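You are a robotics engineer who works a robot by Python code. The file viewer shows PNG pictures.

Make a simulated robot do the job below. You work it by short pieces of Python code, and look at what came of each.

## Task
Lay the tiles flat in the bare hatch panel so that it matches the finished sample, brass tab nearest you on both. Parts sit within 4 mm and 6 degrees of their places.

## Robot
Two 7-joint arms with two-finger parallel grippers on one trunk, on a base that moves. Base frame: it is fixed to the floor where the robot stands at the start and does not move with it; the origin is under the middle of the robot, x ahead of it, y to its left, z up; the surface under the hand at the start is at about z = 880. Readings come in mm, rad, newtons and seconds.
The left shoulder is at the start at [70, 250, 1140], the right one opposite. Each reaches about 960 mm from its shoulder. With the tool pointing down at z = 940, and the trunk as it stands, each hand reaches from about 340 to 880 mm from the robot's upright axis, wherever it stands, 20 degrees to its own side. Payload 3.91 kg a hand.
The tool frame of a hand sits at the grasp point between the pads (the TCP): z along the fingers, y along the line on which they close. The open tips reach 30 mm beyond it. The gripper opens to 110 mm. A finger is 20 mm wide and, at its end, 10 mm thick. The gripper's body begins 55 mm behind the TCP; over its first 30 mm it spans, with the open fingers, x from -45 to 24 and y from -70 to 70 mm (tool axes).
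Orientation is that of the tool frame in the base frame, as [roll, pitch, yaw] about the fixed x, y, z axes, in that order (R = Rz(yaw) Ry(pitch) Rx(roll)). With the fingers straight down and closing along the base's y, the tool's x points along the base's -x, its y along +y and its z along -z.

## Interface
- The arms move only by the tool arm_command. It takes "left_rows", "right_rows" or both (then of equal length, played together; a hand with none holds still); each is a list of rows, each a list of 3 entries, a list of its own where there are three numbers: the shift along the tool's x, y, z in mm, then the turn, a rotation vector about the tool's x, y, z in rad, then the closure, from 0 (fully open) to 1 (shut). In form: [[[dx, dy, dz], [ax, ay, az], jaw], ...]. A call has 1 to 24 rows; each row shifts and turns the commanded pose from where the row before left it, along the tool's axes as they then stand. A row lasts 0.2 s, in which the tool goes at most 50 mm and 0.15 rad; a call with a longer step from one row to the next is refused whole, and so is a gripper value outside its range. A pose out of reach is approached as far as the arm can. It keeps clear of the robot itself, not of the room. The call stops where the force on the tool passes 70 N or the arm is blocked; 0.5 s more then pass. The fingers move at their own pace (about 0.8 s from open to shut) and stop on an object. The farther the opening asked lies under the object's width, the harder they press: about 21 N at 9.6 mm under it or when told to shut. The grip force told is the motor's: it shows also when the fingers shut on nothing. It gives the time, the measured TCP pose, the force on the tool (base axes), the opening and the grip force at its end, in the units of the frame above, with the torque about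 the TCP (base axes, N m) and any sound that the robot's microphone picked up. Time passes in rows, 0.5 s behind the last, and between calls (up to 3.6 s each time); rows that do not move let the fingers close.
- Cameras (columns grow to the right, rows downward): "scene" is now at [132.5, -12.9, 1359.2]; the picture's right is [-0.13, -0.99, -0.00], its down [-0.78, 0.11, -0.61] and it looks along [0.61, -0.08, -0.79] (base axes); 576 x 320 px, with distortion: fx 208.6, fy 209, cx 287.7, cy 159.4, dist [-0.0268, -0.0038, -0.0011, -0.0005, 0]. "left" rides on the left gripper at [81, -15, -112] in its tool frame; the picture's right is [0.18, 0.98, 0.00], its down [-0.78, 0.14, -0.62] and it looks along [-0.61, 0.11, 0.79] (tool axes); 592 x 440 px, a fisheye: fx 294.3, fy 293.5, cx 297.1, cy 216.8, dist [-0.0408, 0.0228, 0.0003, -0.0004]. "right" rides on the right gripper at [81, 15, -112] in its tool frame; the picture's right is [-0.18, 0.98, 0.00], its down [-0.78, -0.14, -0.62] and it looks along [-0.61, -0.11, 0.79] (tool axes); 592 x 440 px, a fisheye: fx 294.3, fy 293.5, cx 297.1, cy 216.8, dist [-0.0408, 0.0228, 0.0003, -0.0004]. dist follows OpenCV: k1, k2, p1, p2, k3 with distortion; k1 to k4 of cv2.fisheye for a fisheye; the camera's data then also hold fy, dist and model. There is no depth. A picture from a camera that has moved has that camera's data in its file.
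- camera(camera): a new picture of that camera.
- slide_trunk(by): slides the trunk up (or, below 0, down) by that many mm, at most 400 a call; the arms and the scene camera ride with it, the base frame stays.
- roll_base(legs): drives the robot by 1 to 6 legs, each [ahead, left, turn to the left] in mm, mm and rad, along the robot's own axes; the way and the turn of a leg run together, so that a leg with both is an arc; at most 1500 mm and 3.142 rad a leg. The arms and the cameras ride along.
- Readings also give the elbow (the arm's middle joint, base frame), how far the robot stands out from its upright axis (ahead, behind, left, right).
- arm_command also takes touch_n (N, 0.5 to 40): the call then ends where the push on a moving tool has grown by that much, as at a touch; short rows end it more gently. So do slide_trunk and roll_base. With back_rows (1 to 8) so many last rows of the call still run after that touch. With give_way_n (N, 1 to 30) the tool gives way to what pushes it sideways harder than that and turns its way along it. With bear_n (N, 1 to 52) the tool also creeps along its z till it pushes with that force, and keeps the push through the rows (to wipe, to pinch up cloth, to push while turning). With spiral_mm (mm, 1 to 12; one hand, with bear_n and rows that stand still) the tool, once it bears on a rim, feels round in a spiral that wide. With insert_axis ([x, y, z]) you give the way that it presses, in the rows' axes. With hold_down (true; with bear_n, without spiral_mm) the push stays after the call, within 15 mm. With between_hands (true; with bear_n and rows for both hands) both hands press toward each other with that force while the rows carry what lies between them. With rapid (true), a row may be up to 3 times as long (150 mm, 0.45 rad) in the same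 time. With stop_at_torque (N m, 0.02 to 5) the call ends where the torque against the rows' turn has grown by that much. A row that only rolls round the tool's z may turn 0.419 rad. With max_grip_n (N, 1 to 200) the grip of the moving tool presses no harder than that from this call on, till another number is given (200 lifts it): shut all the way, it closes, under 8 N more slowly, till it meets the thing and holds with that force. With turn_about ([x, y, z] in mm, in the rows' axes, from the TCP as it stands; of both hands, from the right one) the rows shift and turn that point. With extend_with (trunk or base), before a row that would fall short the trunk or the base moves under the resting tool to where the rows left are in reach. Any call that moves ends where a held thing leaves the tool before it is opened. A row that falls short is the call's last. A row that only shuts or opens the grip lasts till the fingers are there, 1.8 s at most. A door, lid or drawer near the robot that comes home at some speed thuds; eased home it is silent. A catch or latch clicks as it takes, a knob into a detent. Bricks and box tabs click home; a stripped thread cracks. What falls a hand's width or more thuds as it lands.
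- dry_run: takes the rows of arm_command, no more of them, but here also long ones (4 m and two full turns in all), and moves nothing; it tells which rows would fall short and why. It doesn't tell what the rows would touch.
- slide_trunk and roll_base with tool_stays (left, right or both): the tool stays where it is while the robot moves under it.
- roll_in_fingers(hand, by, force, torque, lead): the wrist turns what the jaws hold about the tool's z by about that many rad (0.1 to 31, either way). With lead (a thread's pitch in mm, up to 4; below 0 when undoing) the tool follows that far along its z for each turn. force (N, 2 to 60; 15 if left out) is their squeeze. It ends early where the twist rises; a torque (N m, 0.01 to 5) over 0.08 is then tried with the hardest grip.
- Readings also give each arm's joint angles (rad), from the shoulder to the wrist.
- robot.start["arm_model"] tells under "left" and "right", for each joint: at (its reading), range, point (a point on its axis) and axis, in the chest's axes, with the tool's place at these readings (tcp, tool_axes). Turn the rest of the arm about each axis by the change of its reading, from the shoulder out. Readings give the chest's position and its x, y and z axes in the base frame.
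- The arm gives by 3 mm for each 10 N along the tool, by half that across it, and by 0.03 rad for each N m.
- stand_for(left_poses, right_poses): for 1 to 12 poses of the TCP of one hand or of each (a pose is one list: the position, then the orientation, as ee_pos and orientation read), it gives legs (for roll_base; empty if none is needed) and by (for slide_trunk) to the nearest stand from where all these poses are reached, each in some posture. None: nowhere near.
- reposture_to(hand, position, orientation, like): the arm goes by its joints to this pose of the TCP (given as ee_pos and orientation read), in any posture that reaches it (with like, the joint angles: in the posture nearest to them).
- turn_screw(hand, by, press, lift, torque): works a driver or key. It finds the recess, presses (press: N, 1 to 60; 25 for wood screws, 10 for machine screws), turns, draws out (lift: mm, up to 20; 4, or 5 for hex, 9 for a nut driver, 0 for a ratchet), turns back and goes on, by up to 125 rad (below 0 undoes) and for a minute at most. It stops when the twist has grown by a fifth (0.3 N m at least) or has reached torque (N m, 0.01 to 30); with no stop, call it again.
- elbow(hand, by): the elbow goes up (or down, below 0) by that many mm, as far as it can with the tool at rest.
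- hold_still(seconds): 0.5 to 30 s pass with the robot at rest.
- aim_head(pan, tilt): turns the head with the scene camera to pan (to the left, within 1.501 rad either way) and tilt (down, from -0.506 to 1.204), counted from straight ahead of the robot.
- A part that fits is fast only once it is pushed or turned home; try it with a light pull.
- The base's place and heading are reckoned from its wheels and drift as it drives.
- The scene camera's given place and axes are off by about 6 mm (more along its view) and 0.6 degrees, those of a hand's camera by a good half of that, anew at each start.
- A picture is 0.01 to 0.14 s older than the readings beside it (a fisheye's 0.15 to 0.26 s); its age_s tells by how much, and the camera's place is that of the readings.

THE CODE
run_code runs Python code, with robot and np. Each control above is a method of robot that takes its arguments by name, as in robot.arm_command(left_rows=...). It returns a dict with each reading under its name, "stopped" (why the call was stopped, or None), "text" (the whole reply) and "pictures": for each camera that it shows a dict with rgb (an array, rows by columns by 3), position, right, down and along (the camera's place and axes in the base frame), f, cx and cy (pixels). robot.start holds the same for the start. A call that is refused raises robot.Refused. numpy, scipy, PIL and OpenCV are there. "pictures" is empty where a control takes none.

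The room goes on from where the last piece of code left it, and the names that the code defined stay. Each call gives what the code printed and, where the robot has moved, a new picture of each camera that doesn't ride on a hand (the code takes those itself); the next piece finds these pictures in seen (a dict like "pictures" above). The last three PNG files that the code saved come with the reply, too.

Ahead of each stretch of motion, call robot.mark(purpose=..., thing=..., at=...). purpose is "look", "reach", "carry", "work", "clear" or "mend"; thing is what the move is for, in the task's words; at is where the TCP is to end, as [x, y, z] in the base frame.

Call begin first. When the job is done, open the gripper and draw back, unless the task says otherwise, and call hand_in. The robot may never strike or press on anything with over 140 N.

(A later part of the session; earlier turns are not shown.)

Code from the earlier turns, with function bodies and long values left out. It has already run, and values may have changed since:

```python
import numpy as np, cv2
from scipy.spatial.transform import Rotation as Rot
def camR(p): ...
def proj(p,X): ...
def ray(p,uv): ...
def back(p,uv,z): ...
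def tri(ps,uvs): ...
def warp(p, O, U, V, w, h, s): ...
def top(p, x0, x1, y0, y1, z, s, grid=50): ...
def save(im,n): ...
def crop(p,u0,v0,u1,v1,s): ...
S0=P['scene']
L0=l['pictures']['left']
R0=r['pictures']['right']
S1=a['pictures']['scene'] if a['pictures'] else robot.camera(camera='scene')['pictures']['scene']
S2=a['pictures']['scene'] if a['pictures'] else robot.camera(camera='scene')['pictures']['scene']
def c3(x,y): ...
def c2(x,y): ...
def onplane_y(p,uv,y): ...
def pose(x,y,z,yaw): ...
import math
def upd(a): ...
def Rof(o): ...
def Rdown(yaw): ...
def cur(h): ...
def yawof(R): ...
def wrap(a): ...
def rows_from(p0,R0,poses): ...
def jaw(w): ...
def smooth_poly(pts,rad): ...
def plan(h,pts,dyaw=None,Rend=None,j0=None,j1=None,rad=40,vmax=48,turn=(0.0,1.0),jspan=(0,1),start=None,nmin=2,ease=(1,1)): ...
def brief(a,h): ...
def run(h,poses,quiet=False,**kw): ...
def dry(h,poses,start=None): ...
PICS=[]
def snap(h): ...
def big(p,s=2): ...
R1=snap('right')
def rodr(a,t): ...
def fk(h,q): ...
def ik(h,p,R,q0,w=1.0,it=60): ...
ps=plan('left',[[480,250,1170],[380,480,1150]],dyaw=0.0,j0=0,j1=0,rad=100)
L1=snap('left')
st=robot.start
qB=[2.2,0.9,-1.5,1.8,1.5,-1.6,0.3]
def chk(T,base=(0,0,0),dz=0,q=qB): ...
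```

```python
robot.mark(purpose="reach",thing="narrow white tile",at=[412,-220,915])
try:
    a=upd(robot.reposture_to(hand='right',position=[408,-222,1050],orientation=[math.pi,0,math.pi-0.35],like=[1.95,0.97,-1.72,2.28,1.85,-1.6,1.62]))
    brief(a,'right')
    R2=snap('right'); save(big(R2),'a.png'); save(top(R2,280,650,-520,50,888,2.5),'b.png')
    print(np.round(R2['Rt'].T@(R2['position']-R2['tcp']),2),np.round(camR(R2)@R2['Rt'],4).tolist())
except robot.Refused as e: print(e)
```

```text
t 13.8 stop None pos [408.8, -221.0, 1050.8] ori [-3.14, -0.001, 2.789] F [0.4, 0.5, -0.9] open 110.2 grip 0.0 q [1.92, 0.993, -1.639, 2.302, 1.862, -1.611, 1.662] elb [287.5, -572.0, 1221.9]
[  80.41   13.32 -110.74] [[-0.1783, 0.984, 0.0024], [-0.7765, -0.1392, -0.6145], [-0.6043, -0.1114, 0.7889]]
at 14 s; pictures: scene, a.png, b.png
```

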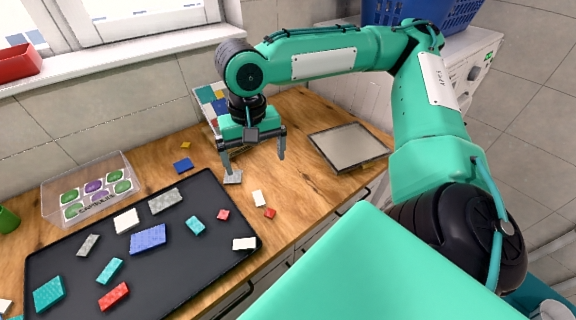

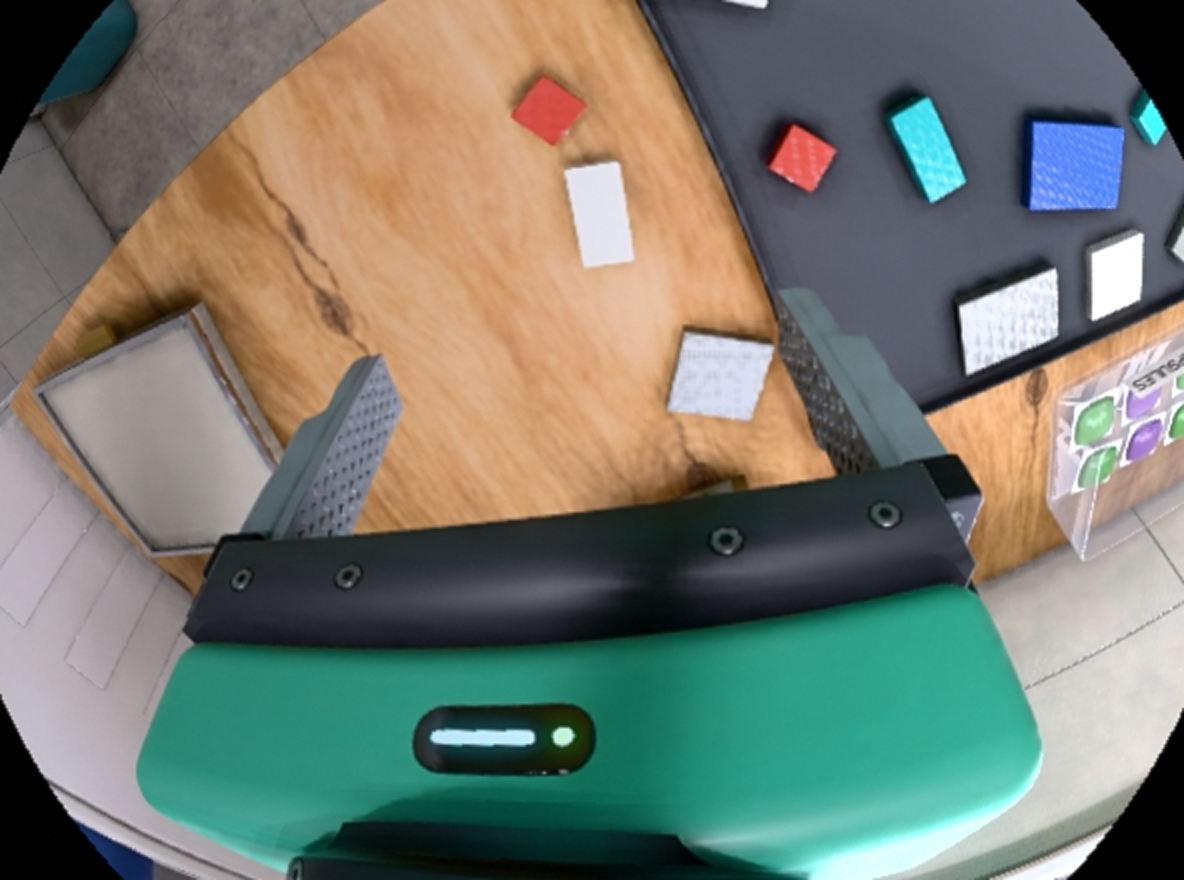

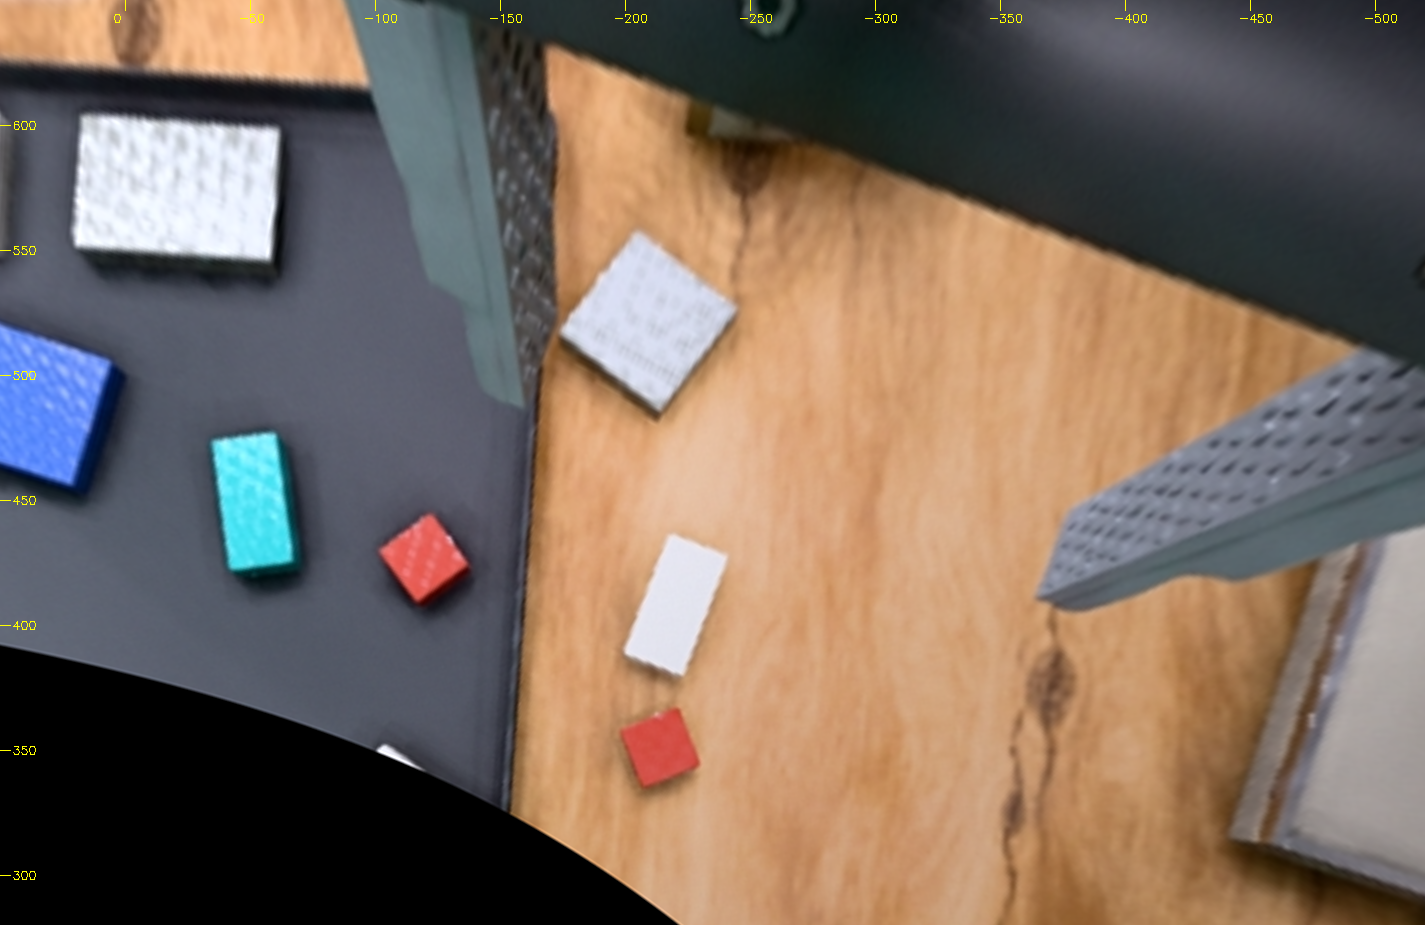

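```python
lib4=r'''
from scipy.ndimage import map_coordinates, gaussian_filter1d
def posed(p,c):
    """picture with its camera corrected by c=(rotvec, shift), both in camera axes"""
    q=dict(p);R=camR(p); q['position']=p['position']+R.T@np.asarray(c[3:6]); R2=(R.T@Rot.from_rotvec(c[:3]).as_matrix()).T
    q['right'],q['down'],q['along']=R2; return q
def setpose(p,pos,R):
    q=dict(p);q['position']=np.asarray(pos,float);q['right'],q['down'],q['along']=R;return q
def camrays(p,uv):
    return ray(setpose(p,[0,0,0],np.eye(3)),uv)
def feat(p):
    if 'ft' not in p:
        f=p['rgb'].astype(np.float32); Y=f@np.array([.299,.587,.114],np.float32)
        p['ft']=np.stack([Y,0.6*(f[...,2]-Y),0.7*(f[...,0]-Y)],0)
    return p['ft']
def meas_edge(p,A,B,r=3.0,mask=None,step=3.0,trim=1.5,minc=4.0,sig=None):
    """image points of the strongest edge near the projected segment"""
    ft=feat(p);uv=proj(p,np.array([A,B]));L=np.linalg.norm(uv[1]-uv[0])
    if L<2*trim+2 or L>900: return np.zeros((0,2)),np.zeros(0)
    n=max(1,int((L-2*trim)/step)); t=(trim+(np.arange(n)+.5)*(L-2*trim)/n)/L
    X=A+t[:,None]*(B-A);c=proj(p,X);d=proj(p,X+(B-A)*1e-3)-c;d/=np.linalg.norm(d,axis=1)[:,None];nn=np.c_[-d[:,1],d[:,0]]
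    H,W=ft.shape[1:];ok=(c[:,0]>r+3)&(c[:,0]<W-r-4)&(c[:,1]>r+2)&(c[:,1]<H-r-4)
    if p['model']=='fisheye': ok&=np.hypot(c[:,0]-p['cx'],c[:,1]-p['cy'])<295
    if mask is not None:
        ci=np.clip(np.round(c).astype(int),0,[W-1,H-1]); ok&=~mask[ci[:,1],ci[:,0]]
    c,d,nn=c[ok],d[ok],nn[ok]
    if len(c)==0: return np.zeros((0,2)),np.zeros(0)
    s=np.arange(-r-1.5,r+1.51,0.25);al=np.linspace(-step/2,step/2,5)
    pts=c[:,None,None,:]+s[None,:,None,None]*nn[:,None,None,:]+al[None,None,:,None]*d[:,None,None,:]
    pr=np.stack([map_coordinates(ch,[pts[...,1],pts[...,0]],order=1,mode='nearest').mean(2) for ch in ft])
    g=np.sqrt((gaussian_filter1d(pr,2.0,axis=2,order=1,mode='nearest')**2).sum(0))*4
    sg=sig or r
    pk=np.zeros_like(g,bool);pk[:,1:-1]=(g[:,1:-1]>=g[:,:-2])&(g[:,1:-1]>g[:,2:]);pk&=(np.abs(s)<=r)[None]
    sc=np.where(pk,g*np.exp(-0.5*(s/sg)**2)[None],0);k=np.clip(sc.argmax(1),1,len(s)-2);i=np.arange(len(c))
    g0,g1,g2=g[i,k-1],g[i,k],g[i,k+1];off=s[k]+0.25*0.5*(g0-g2)/np.minimum(g0-2*g1+g2,-1e-6)
    ok=(sc.max(1)>0)&(g1>minc)
    return (c+off[:,None]*nn)[ok],g1[ok]
def boxpts(x,y,z,yaw,a,b,t,tilt=(0,0)):
    R=Rot.from_rotvec([tilt[0],tilt[1],0]).as_matrix()@Rot.from_rotvec([0,0,yaw]).as_matrix() if (tilt[0] or tilt[1]) else np.array([[math.cos(yaw),-math.sin(yaw),0],[math.sin(yaw),math.cos(yaw),0],[0,0,1]])
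    c=np.array([[a,b,0],[-a,b,0],[-a,-b,0],[a,-b,0]])/2.
    return np.vstack([c,c-[0,0,t]])@R.T+[x,y,z]
def box_edges(V,C,bottom=True):
    """(i,j,kind): 'sil' top edge against the ground, 'top' edge above a seen side, 'bot', 'ver'"""
    out=[];cen=V[:4].mean(0);vis=[]
    for i in range(4):
        j=(i+1)%4;m=(V[i]+V[j])/2;vis.append((m-cen)@(C-m)>0)
    for i in range(4):
        j=(i+1)%4
        out.append((i,j,'top' if vis[i] else 'sil'))
        if vis[i] and bottom: out.append((i+4,j+4,'bot'))
        if bottom and vis[i]!=vis[i-1]: out.append((i,i+4,'ver'))
    return out
def line_res(pos,R,rays,A,B):
    n=np.cross(A-pos,B-pos);n=R@(n/np.linalg.norm(n));return rays@n*294.
def handmask(p,opening=None,extra=None,grow=3):
    H,W=p['rgb'].shape[:2];m=np.zeros((H,W),np.uint8)
    if p['cam']=='scene': return m>0
    o=(p.get('opening',110) if opening is None else opening)/2
    def fill(V):
        V=np.array(V,float);V=np.vstack([V]+[(V+np.roll(V,k,0))/2 for k in range(1,len(V))])
        uv=proj(p,p['tcp']+V@p['Rt'].T);cv2.fillConvexPoly(m,cv2.convexHull(np.round(uv).astype(np.int32)),1)
    for s in(1,-1):
        for z0,z1,th in((31,0,11),(0,-25,16),(-25,-56,18)):
            fill([[x,s*y,z] for x in(-11,11) for y in(o-0.5,o+th) for z in(z0,z1)])
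    for y0 in range(-75,75,15): fill([[x,y,z] for x in(-45,25) for y in(y0,y0+15) for z in(-54,-100)])
    m[300:]=1
    if extra is not None: fill(extra)
    return cv2.dilate(m,np.ones((2*grow+1,2*grow+1),np.uint8))>0
def draw(p,segs,box,s,pts=None,col=(255,0,255)):
    u0,v0,u1,v1=box;im=crop(p,u0,v0,u1,v1,s).copy()
    for A,B in segs:
        uv=(proj(p,np.linspace(A,B,12))-[u0,v0]+.5)*s-.5
        cv2.polylines(im,[np.round(uv*8).astype(np.int32)],False,col,1,cv2.LINE_AA,3)
    if pts is not None:
        for q in pts:
            w=(q-[u0,v0]+.5)*s-.5;cv2.circle(im,(int(round(w[0])),int(round(w[1]))),2,(0,255,0),-1)
    return im
'''
open('lib4.py','w').write(lib4); exec(lib4)
D=math.pi/180
# name: x,y,yaw of first side, cells along yaw, cells across, ground
TL={'g12':(571,163,-43*D,2,1,'t'),'W22':(580,74,-2*D,2,2,'t'),'G32':(574,-23,-3*D,2,3,'t'),'T22a':(512,250,2*D,2,2,'t'),
't12a':(477,137,-60*D,2,1,'t'),'B23':(493,48,-19*D,2,3,'t'),'t12b':(450,-52,7*D,2,1,'t'),'r11a':(428,-120,37*D,1,1,'t'),'R12':(418,142,-88*D,2,1,'t'),
'w12t':(332,-116,54*D,2,1,'x'),'G22a':(522,-209,-40*D,2,2,'c'),'w12a':(408,-220,-21*D,2,1,'c'),'r11b':(351,-214,22*D,1,1,'c'),'B22':(672,-116,-2*D,2,2,'c'),'Y11a':(760,-163,42*D,1,1,'c'),
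'w12b':(557,353,48*D,2,1,'x'),'T22b':(483,332,-17*D,2,2,'x'),'G22b':(423,428,29*D,2,2,'x'),'Y11b':(375,326,0,1,1,'c'),'B12':(443,593,-72*D,2,1,'c')}
segs=[]
for k,(x,y,yw,a_,b_,g) in TL.items():
    V=boxpts(x,y,888,yw,26*a_-1,26*b_-1,9); segs+=[(V[i],V[(i+1)%4]) for i in range(4)]
fs=[(R2['tcp']+R2['Rt']@np.array(A),R2['tcp']+R2['Rt']@np.array(B)) for s in(55.1,-55.1) for A,B in(([10,s,30],[-10,s,30]),([10,s,30],[10,s,-40]),([-10,s,30],[-10,s,-40]),([10,s,30],[10,s*65/55,30]))]
save(draw(R2,segs+fs,(130,0,592,260),3.5),'a.png')
save(draw(L1,segs,(0,0,450,260),3.5),'b.png')
save(draw(L0,segs,(130,0,592,200),3.5),'c.png')
```

```text
at 14 s; pictures: a.png, b.png, c.png
```

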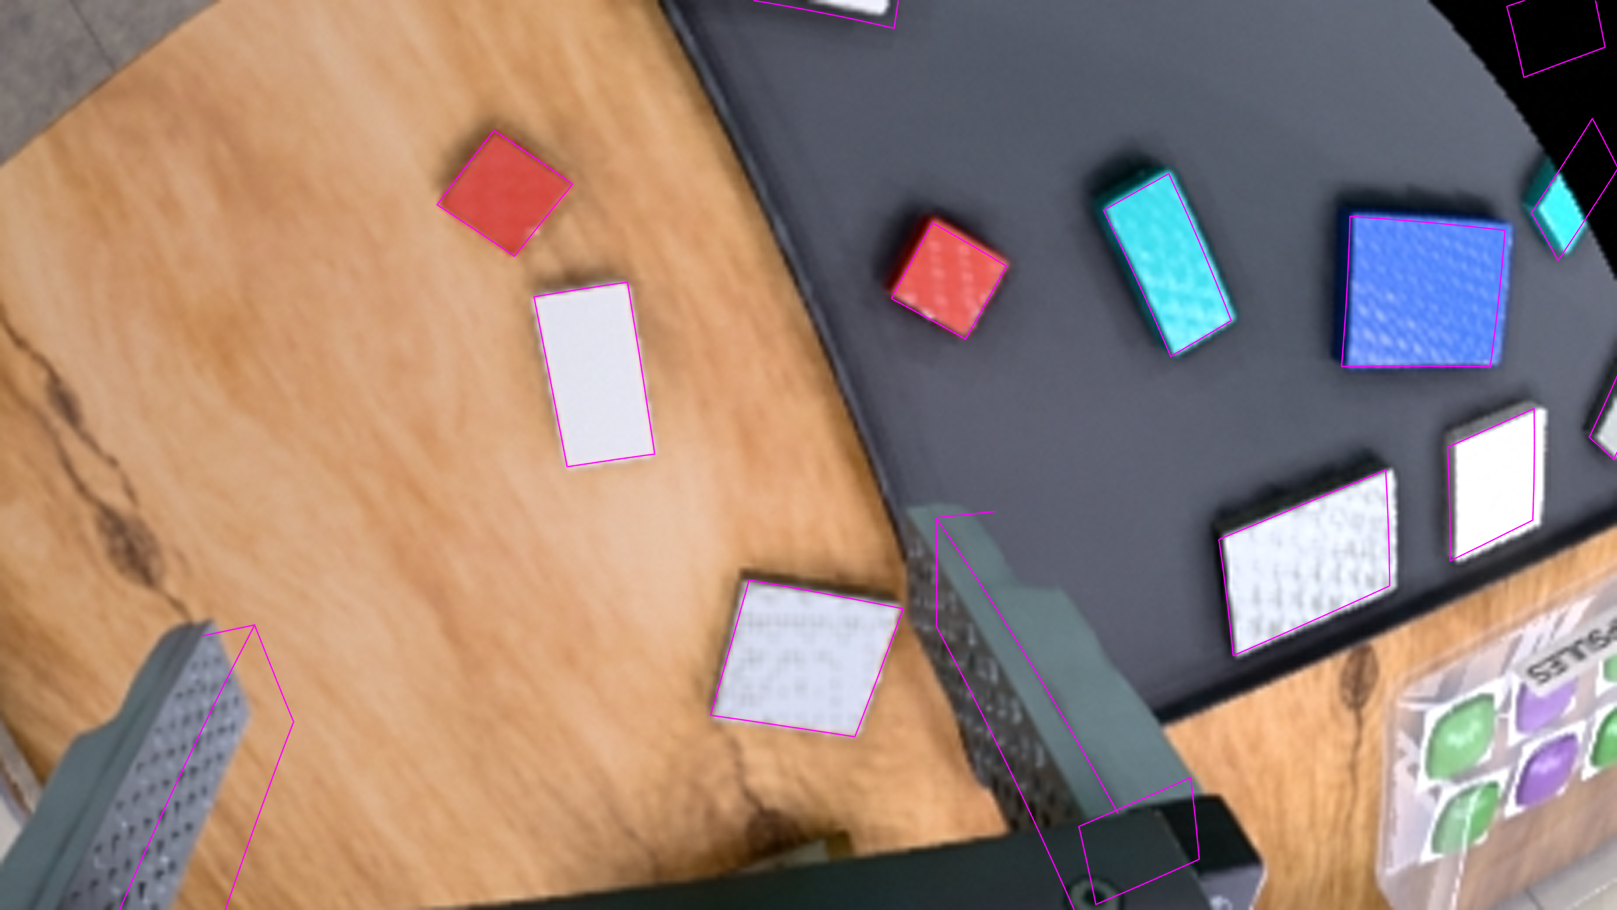

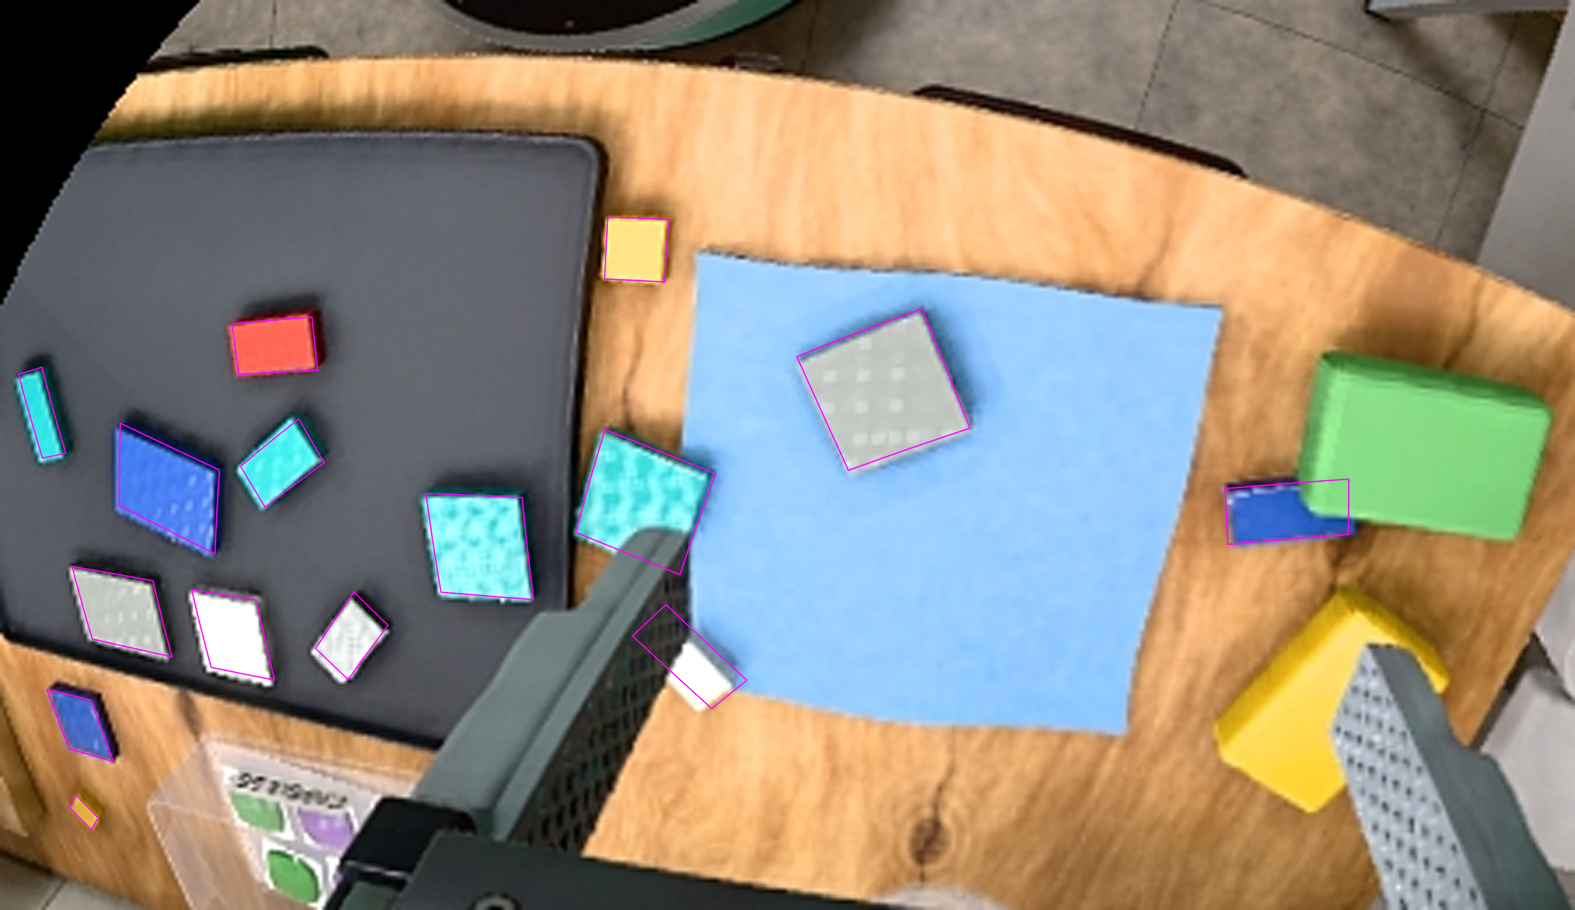

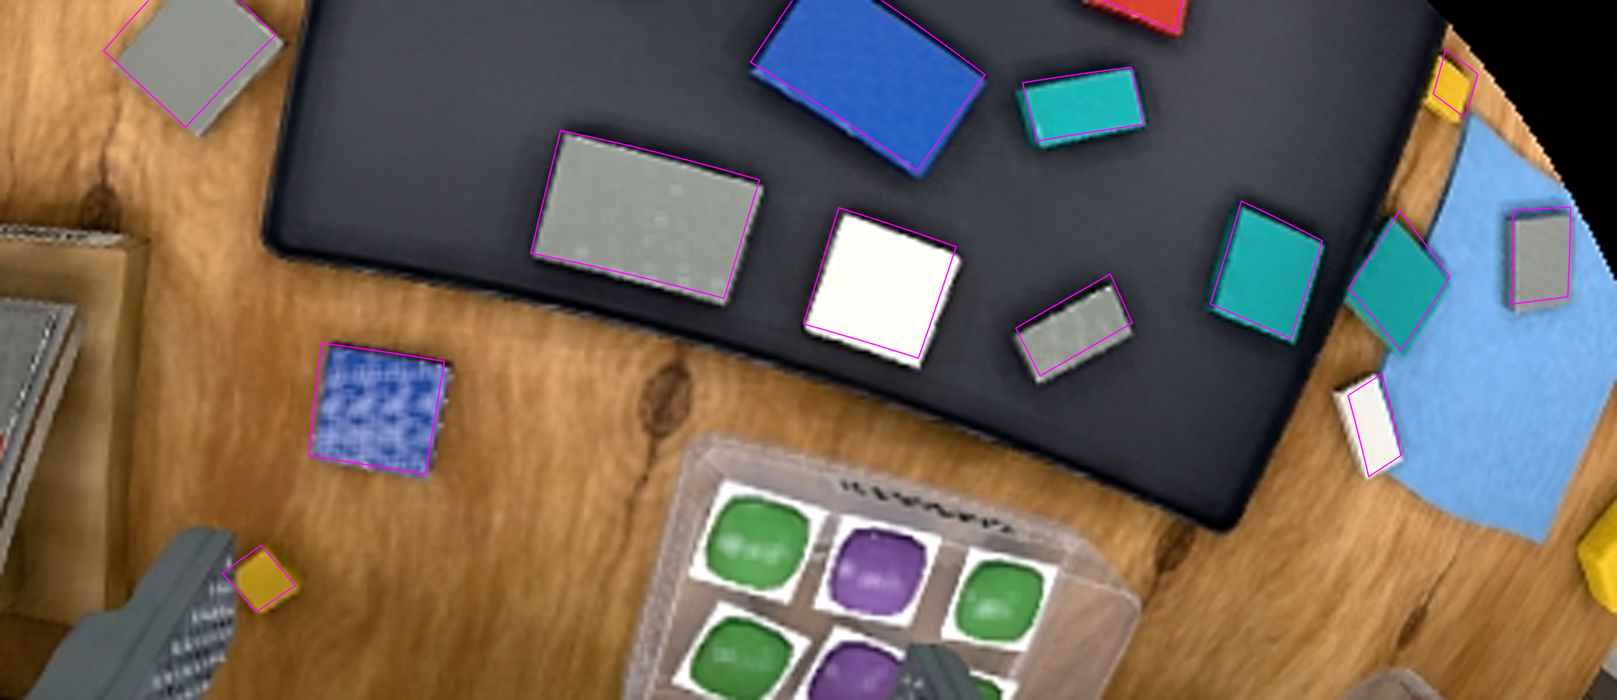

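```python
save(np.hstack([crop(R2,130,160,220,280,8),crop(R2,375,130,475,250,8)]),'a.png')
save(np.hstack([crop(L1,120,135,210,255,8),crop(L1,365,170,465,290,8)]),'b.png')
```

```text
at 14 s; pictures: a.png, b.png
```

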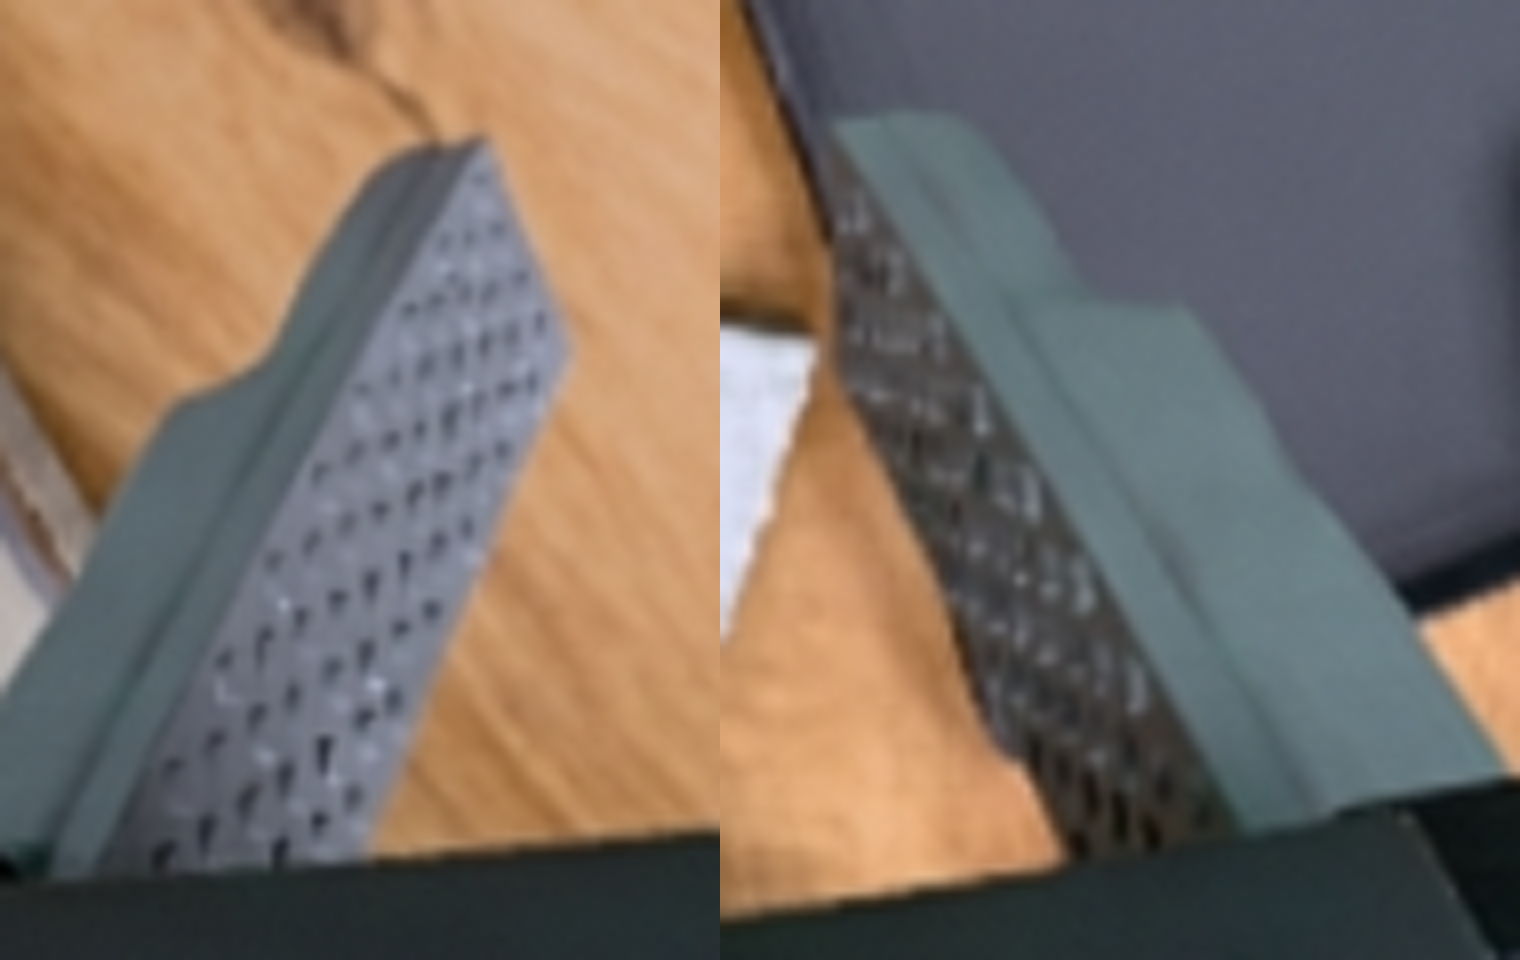

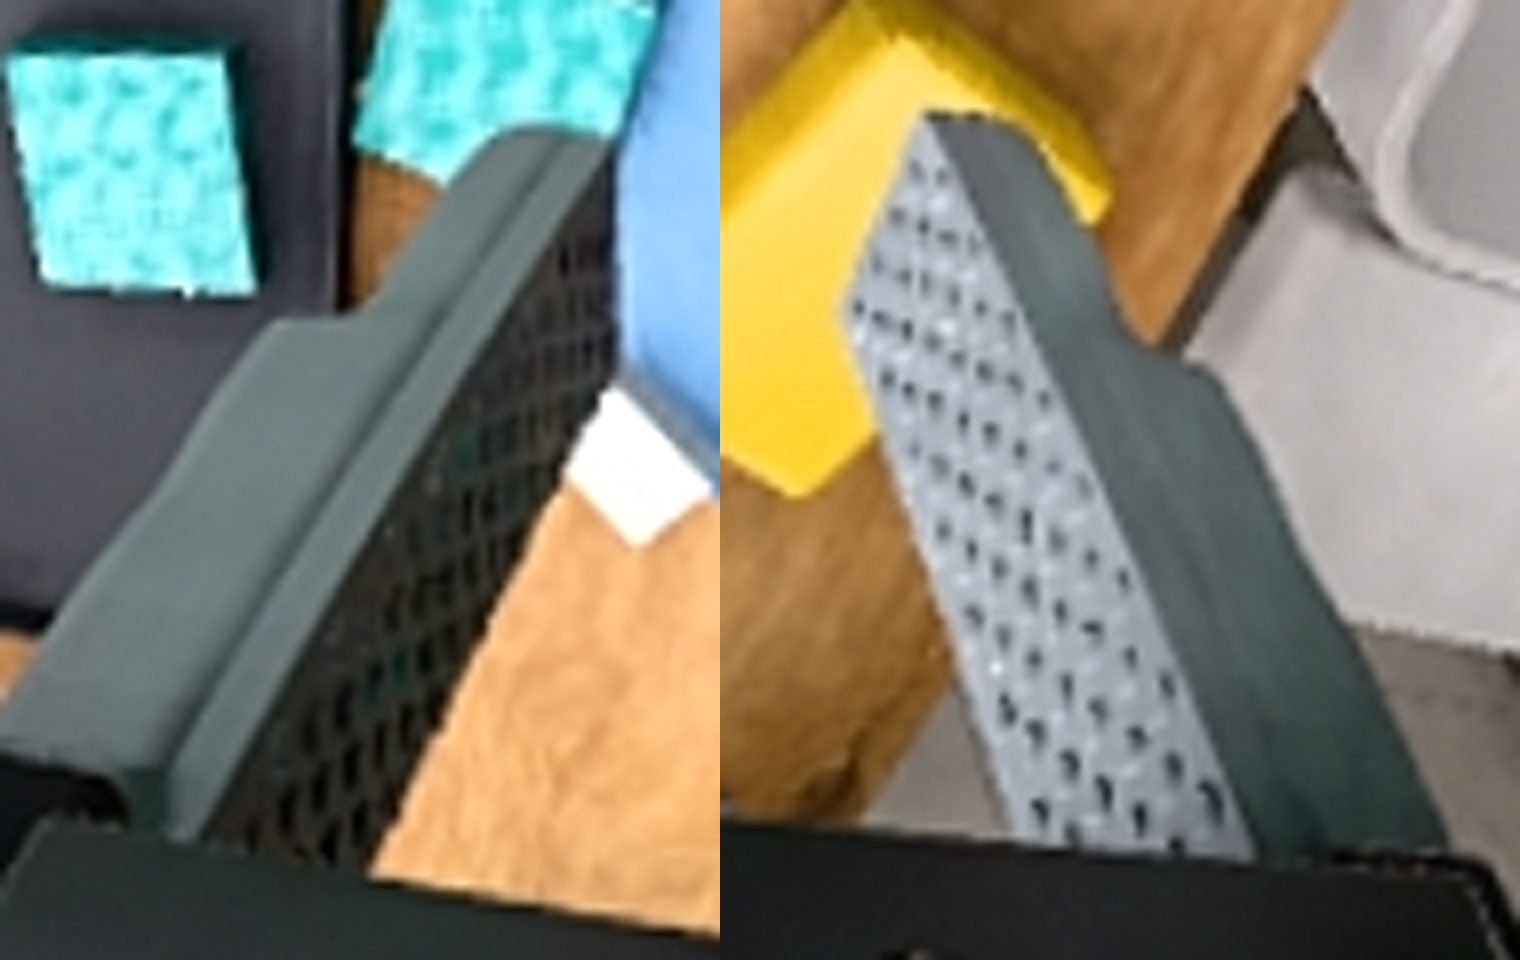

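```python
lib5=r'''
class Prob:
    def __init__(s): s.v={};s.pr={};s.fixed=set()
    def add(s,k,val,sig=None,mean=None):
        val=np.atleast_1d(np.array(val,float)); s.v[k]=val
        if sig is not None: s.pr[k]=(val.copy() if mean is None else np.atleast_1d(np.array(mean,float)),np.ones(len(val))*sig)
    def solve(s,blocks,it=6,fs=0.4,free=None,cov=False):
        """blocks: (keys, fn(v)->residuals px, weight). Cauchy-weighted Gauss-Newton"""
        ks=[k for k in s.v if k not in s.fixed and (free is None or k in free)];ix={};n=0
        for k in ks: ix[k]=n;n+=len(s.v[k])
        for t in range(it):
            H=np.eye(n)*1e-6;g=np.zeros(n);allr=[]
            for keys,fn,w in blocks:
                r0=fn(s.v)
                if len(r0)==0: continue
                allr.append(r0);cols=[];J=[]
                for k in keys:
                    if k not in ix: continue
                    for i in range(len(s.v[k])):
                        s.v[k][i]+=1e-5;J.append((fn(s.v)-r0)/1e-5);s.v[k][i]-=1e-5;cols.append(ix[k]+i)
                if not cols: continue
                f=fs*(2.5 if t==0 else 1.5 if t==1 else 1)
                W=w*w/(1+(r0/f)**2);J=np.array(J);H[np.ix_(cols,cols)]+=(J*W)@J.T;g[cols]+=J@(W*r0)
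            for k,(m,sg) in s.pr.items():
                if k in ix:
                    i=np.arange(ix[k],ix[k]+len(m));H[i,i]+=1/sg**2;g[i]+=(s.v[k]-m)/sg**2
            d=-np.linalg.solve(H,g)
            for k in ks: s.v[k]+=d[ix[k]:ix[k]+len(s.v[k])]
        C=np.sqrt(np.diag(np.linalg.inv(H)));s.sd={k:C[ix[k]:ix[k]+len(s.v[k])] for k in ks}
        r=np.concatenate(allr);return len(r),float(np.median(np.abs(r)))
def rv(a):
    t=math.sqrt(a[0]*a[0]+a[1]*a[1]+a[2]*a[2])
    return np.eye(3) if t<1e-12 else rodr(np.asarray(a)/t,t)
def orth(R):
    u,s,vt=np.linalg.svd(np.array(R,float));return u@vt
MNT={'right':(np.array([81.,15,-112]),orth([[-0.178,0.984,0.001],[-0.7757,-0.1395,-0.6153],[-0.6053,-0.1105,0.7883]])),
     'left':(np.array([81.,-15,-112]),orth([[0.178,0.984,0.001],[-0.7757,0.1395,-0.6153],[-0.6053,0.1105,0.7883]]))}
def mount(h,m):
    t,R=MNT[h];return t+m[3:6],R@rv(m[:3]).T
def toolpose(p,src):
    if src=='tcp': return p['tcp'],p['Rt']
    if 'tp' not in p:
        t,R=MNT[p['cam']];Rt=camR(p).T@R;p['tp']=(p['position']-Rt@t,Rt)
    return p['tp']
def campose(p,m,d,src='cam'):
    """m: mount correction in tool axes; d: this picture's correction in base axes, about the TCP"""
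    if p['cam']=='scene':
        R=camR(p);return p['position']+R.T@m[3:6]+d[3:6],(rv(d[:3])@R.T@rv(m[:3])).T
    T,Rt=toolpose(p,src);Rt=rv(d[:3])@Rt;t,R=mount(p['cam'],m)
    return T+d[3:6]+Rt@t,R@Rt.T
def pad_edges(o,f):
    w,e,zt=f;out=[]
    for s in(1,-1):
        y=s*(o/2+e);out+=[(np.array([w/2,y,zt]),np.array([w/2,y,-20])),(np.array([-w/2,y,zt]),np.array([-w/2,y,-8])),(np.array([w/2,y,zt]),np.array([-w/2,y,zt]))]
    return out
'''
open('lib5.py','w').write(lib5); exec(lib5)
for p in(L0,):p['opening']=109.8
R0['opening']=110.2
B=Prob()
for h in('left','right'): B.add('m'+h,np.zeros(6),[.008]*3+[3.5]*3)
B.add('mscene',np.zeros(6),[.012]*3+[7]*3)
B.add('pad',[20,0,30],[1.5,1.0,0.7])
# start from the clicked pad corners
cl={'right':([[190.4,176.7],[201.1,203.9],[388.6,145.2],[388.7,175.8]],110.2),'left':([[196.5,151.5],[196.7,181],[389.9,183.8],[380.2,209.5]],109.8)}
def fcorner(h):
    def fn(v):
        t,R=mount(h,v['m'+h]);w,e,zt=v['pad'];o=cl[h][1]/2+e
        X=np.array([[w/2,-o,zt],[-w/2,-o,zt],[w/2,o,zt],[-w/2,o,zt]])
        return (proj(setpose(R0,t,R),X)-cl[h][0]).ravel()
    return fn
cb=[(['m'+h,'pad'],fcorner(h),2.0) for h in cl]
print(B.solve(cb,fs=3),{k:np.round(x,3) for k,x in B.v.items()},[np.round(b[1](B.v),1) for b in cb])
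```

```text
(16, 0.20577233703153297) {'mleft': array([ 4.000e-03,  2.000e-03, -7.000e-03,  2.290e+00,  2.036e+00,
        5.410e-01]), 'mright': array([-3.000e-03, -0.000e+00, -6.000e-03, -3.217e+00,  3.102e+00,
        2.105e+00]), 'mscene': array([0., 0., 0., 0., 0., 0.]), 'pad': array([19.229,  0.705, 29.894])} [array([-0.2,  0.3,  0.2, -0.3, -0.2,  0. ,  0.2, -0. ]), array([ 0.2,  0.2, -0.2,  0. ,  0.6, -0.3, -0.5,  0. ])]
at 14 s; pictures: none, as the robot has not moved
```

```python
B.add('size',[26,1.0,9],[1,1,3])   # pitch, gap, thickness
B.add('zg',[888,890],[4,4])      # tile top on counter, on tray
for k,(x,y,yw,a_,b_,g) in TL.items(): B.add(k,[x,y,0,yw],[10,10,0.4 if g!='x' else 3,0.2])
def tileV(v,k):
    x,y,dz,yw=v[k];a_,b_,g=TL[k][3:];P_,G_,t=v['size']
    return boxpts(x,y,v['zg'][1 if g=='t' else 0]+dz,yw,a_*P_-G_,b_*P_-G_,t)
def addpic(p,sr=.0015,st=0.7):
    if 'd%d'%p['id'] not in B.v: B.add('d%d'%p['id'],np.zeros(6),[sr]*3+[st]*3)
def pp(p,v=None):
    v=v or B.v
    q=setpose(p,*campose(p,v['m'+p['cam']],v.get('d%d'%p['id'],np.zeros(6))))
    if p['cam']!='scene':
        T,Rt=toolpose(p,'cam');d=v.get('d%d'%p['id'],np.zeros(6));q['tcp']=T+d[3:];q['Rt']=rv(d[:3])@Rt
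    return q
def tile_blocks(p,names,r,extra=None,w0=1.0):
    feat(p);q=pp(p);mk=handmask(q,extra=extra);out=[];pts=[]
    for k in names:
        V=tileV(B.v,k);obs=[]
        for i,j,kind in box_edges(V,q['position']):
            if kind in('top','bot'):
                u=proj(q,V[[i%4,j%4,i%4+4]]);d=u[1]-u[0];sep=abs(d[0]*(u[2]-u[0])[1]-d[1]*(u[2]-u[0])[0])/np.linalg.norm(d)
                if sep<2.5 and kind=='bot': continue
                w=0.25 if sep<2.5 else 0.6 if kind=='top' else 0.35
            else: w=1
            uv,g=meas_edge(q,V[i],V[j],r=r,mask=mk)
            if len(uv): obs.append((i,j,camrays(p,uv),w));pts+=list(uv)
        if obs:
            def fn(v,k=k,obs=obs):
                pos,R=campose(p,v['m'+p['cam']],v['d%d'%p['id']]);V=tileV(v,k)
                return np.concatenate([w*line_res(pos,R,ry,V[i],V[j]) for i,j,ry,w in obs])
            out.append((['m'+p['cam'],'d%d'%p['id'],k,'size','zg'],fn,w0*1.2))
    return out,pts
def pad_blocks(p,r=2,which=range(6)):
    feat(p);h=p['cam'];q=setpose(p,*mount(h,B.v['m'+h]));obs=[]
    for n,(A,Bb) in enumerate(pad_edges(p['opening'],B.v['pad'])):
        if n not in which: continue
        uv,g=meas_edge(q,A,Bb,r=r,minc=6)
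        if len(uv): obs.append((n,camrays(p,uv)))
    def fn(v):
        t,R=mount(h,v['m'+h]);E=pad_edges(p['opening'],v['pad'])
        return np.concatenate([line_res(t,R,ry,*E[n]) for n,ry in obs])
    return [(['m'+h,'pad'],fn,1.0)]
allT=list(TL)
views=[(L0,[k for k in allT if k not in('B12',)]),(L1,[k for k in allT if k not in('Y11a','B12')]),(R0,[k for k in allT if TL[k][1]<200 and TL[k][0]<650]),(R2,[k for k in allT if TL[k][1]<100 and TL[k][0]<650]),(S0,[k for k in allT if k!='B12']),(S2,[k for k in allT if TL[k][1]<300])]
for p,_ in views: addpic(p)
import time;t0=time.time()
for r_ in(5,4,3,2,1.5):
    bl=[]
    for p,ns in views:
        bl+=tile_blocks(p,ns,r_,w0=0.6 if p['cam']=='scene' else 1)[0]
        if p['cam']!='scene': bl+=pad_blocks(p)
    print(B.solve(bl,it=3,fs=r_/5),time.time()-t0)
np.set_printoptions(suppress=True,linewidth=160)
for k in B.v: print(k,np.round(B.v[k],4),np.round(B.sd[k],3) if k not in TL else '')
def showtiles(p,names,box,s):
    q=pp(p);segs=[]
    for k in names:
        V=tileV(B.v,k);segs+=[(V[i],V[j]) for i,j,_ in box_edges(V,q['position'])]
    if p['cam']!='scene': segs+=[(q['tcp']+q['Rt']@A,q['tcp']+q['Rt']@Bb) for A,Bb in pad_edges(p['opening'],B.v['pad'])]
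    return draw(q,segs,box,s)
save(showtiles(R2,allT,(130,0,592,260),3.5),'a.png');save(showtiles(L1,allT,(0,0,450,260),3.5),'b.png');save(showtiles(R0,allT,(380,20,592,220),5),'c.png')
```

```text
(2226, 0.11846576825332111) 2.676772117614746
(1954, 0.07634990708282398) 4.848549842834473
(2240, 0.10635425487130558) 7.010298013687134
(1959, 0.0691689069052633) 8.673012495040894
(2177, 0.07741822707343586) 10.666956424713135
mleft [ 0.0017  0.0036 -0.0045  2.2581  2.0172 -0.6101] [0.002 0.003 0.002 0.891 0.366 1.274]
mright [ 0.0027  0.0068 -0.0051 -4.131   3.9758  1.6554] [0.002 0.003 0.002 0.789 0.408 1.293]
mscene [ 0.0029 -0.0048 -0.0093 -2.9352  0.3215  0.1908] [0.004 0.004 0.002 2.565 2.607 2.056]
pad [19.5237  0.6906 29.9878] [0.228 0.496 0.673]
size [25.9699  0.705   9.2088] [0.175 0.31  0.559]
zg [887.7697 890.9147] [1.493 1.472]
g12 [570.2826 164.0639  -0.0513  -0.7838] 
W22 [578.7096  76.3068   0.1074  -0.0667] 
G32 [572.1185 -20.6736   0.1301  -0.0659] 
T22a [509.0477 251.8568  -0.1492   0.0674] 
t12a [474.0802 137.64    -0.0411  -0.9984] 
B23 [492.1429  49.2145   0.023   -0.3095] 
t12b [450.2813 -50.5215   0.0062   0.139 ] 
r11a [ 428.7239 -117.5041    0.031     0.6368] 
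R12 [414.9916 143.8358  -0.0469  -1.506 ] 
w12t [ 330.6173 -114.1053    2.8198    0.9404] 
G22a [ 523.6039 -205.3477   -0.0733   -0.6579] 
w12a [ 411.46   -216.8994    0.0255   -0.3623] 
r11b [ 354.537  -211.1774   -0.0401    0.3812] 
B22 [ 670.608  -112.6709   -0.0657   -0.0601] 
Y11a [ 758.568  -158.9487   -0.0051    0.7227] 
w12b [554.4556 350.3906   3.4483   0.8463] 
T22b [481.6311 333.2808   1.7102  -0.2826] 
G22b [421.0675 430.1654   1.5312   0.5328] 
Y11b [372.542  326.2845  -0.0126  -0.0233] 
B12 [443.     593.       0.      -1.2566] 
d2 [-0.0006 -0.      0.0004  0.194  -0.3879  0.5487] [0.001 0.001 0.001 0.606 0.583 0.612]
d1 [ 0.0003  0.0002 -0.0004  0.0401 -0.1185 -0.0743] [0.001 0.001 0.001 0.651 0.663 0.66 ]
d3 [-0.0002  0.0005  0.0007 -0.3513 -0.0219 -0.2157] [0.001 0.001 0.001 0.62  0.607 0.656]
d7 [-0.0003  0.0001 -0.0004  0.2939  0.3665 -0.2903] [0.001 0.001 0.001 0.531 0.524 0.56 ]
d4 [ 0.      0.0004  0.0004 -0.1205  0.1416 -0.1377] [0.001 0.001 0.001 0.654 0.656 0.669]
d6 [-0.0003 -0.0003 -0.0002  0.0248 -0.1522  0.1484] [0.001 0.001 0.001 0.659 0.653 0.666]
at 14 s; pictures: a.png, b.png, c.png
```

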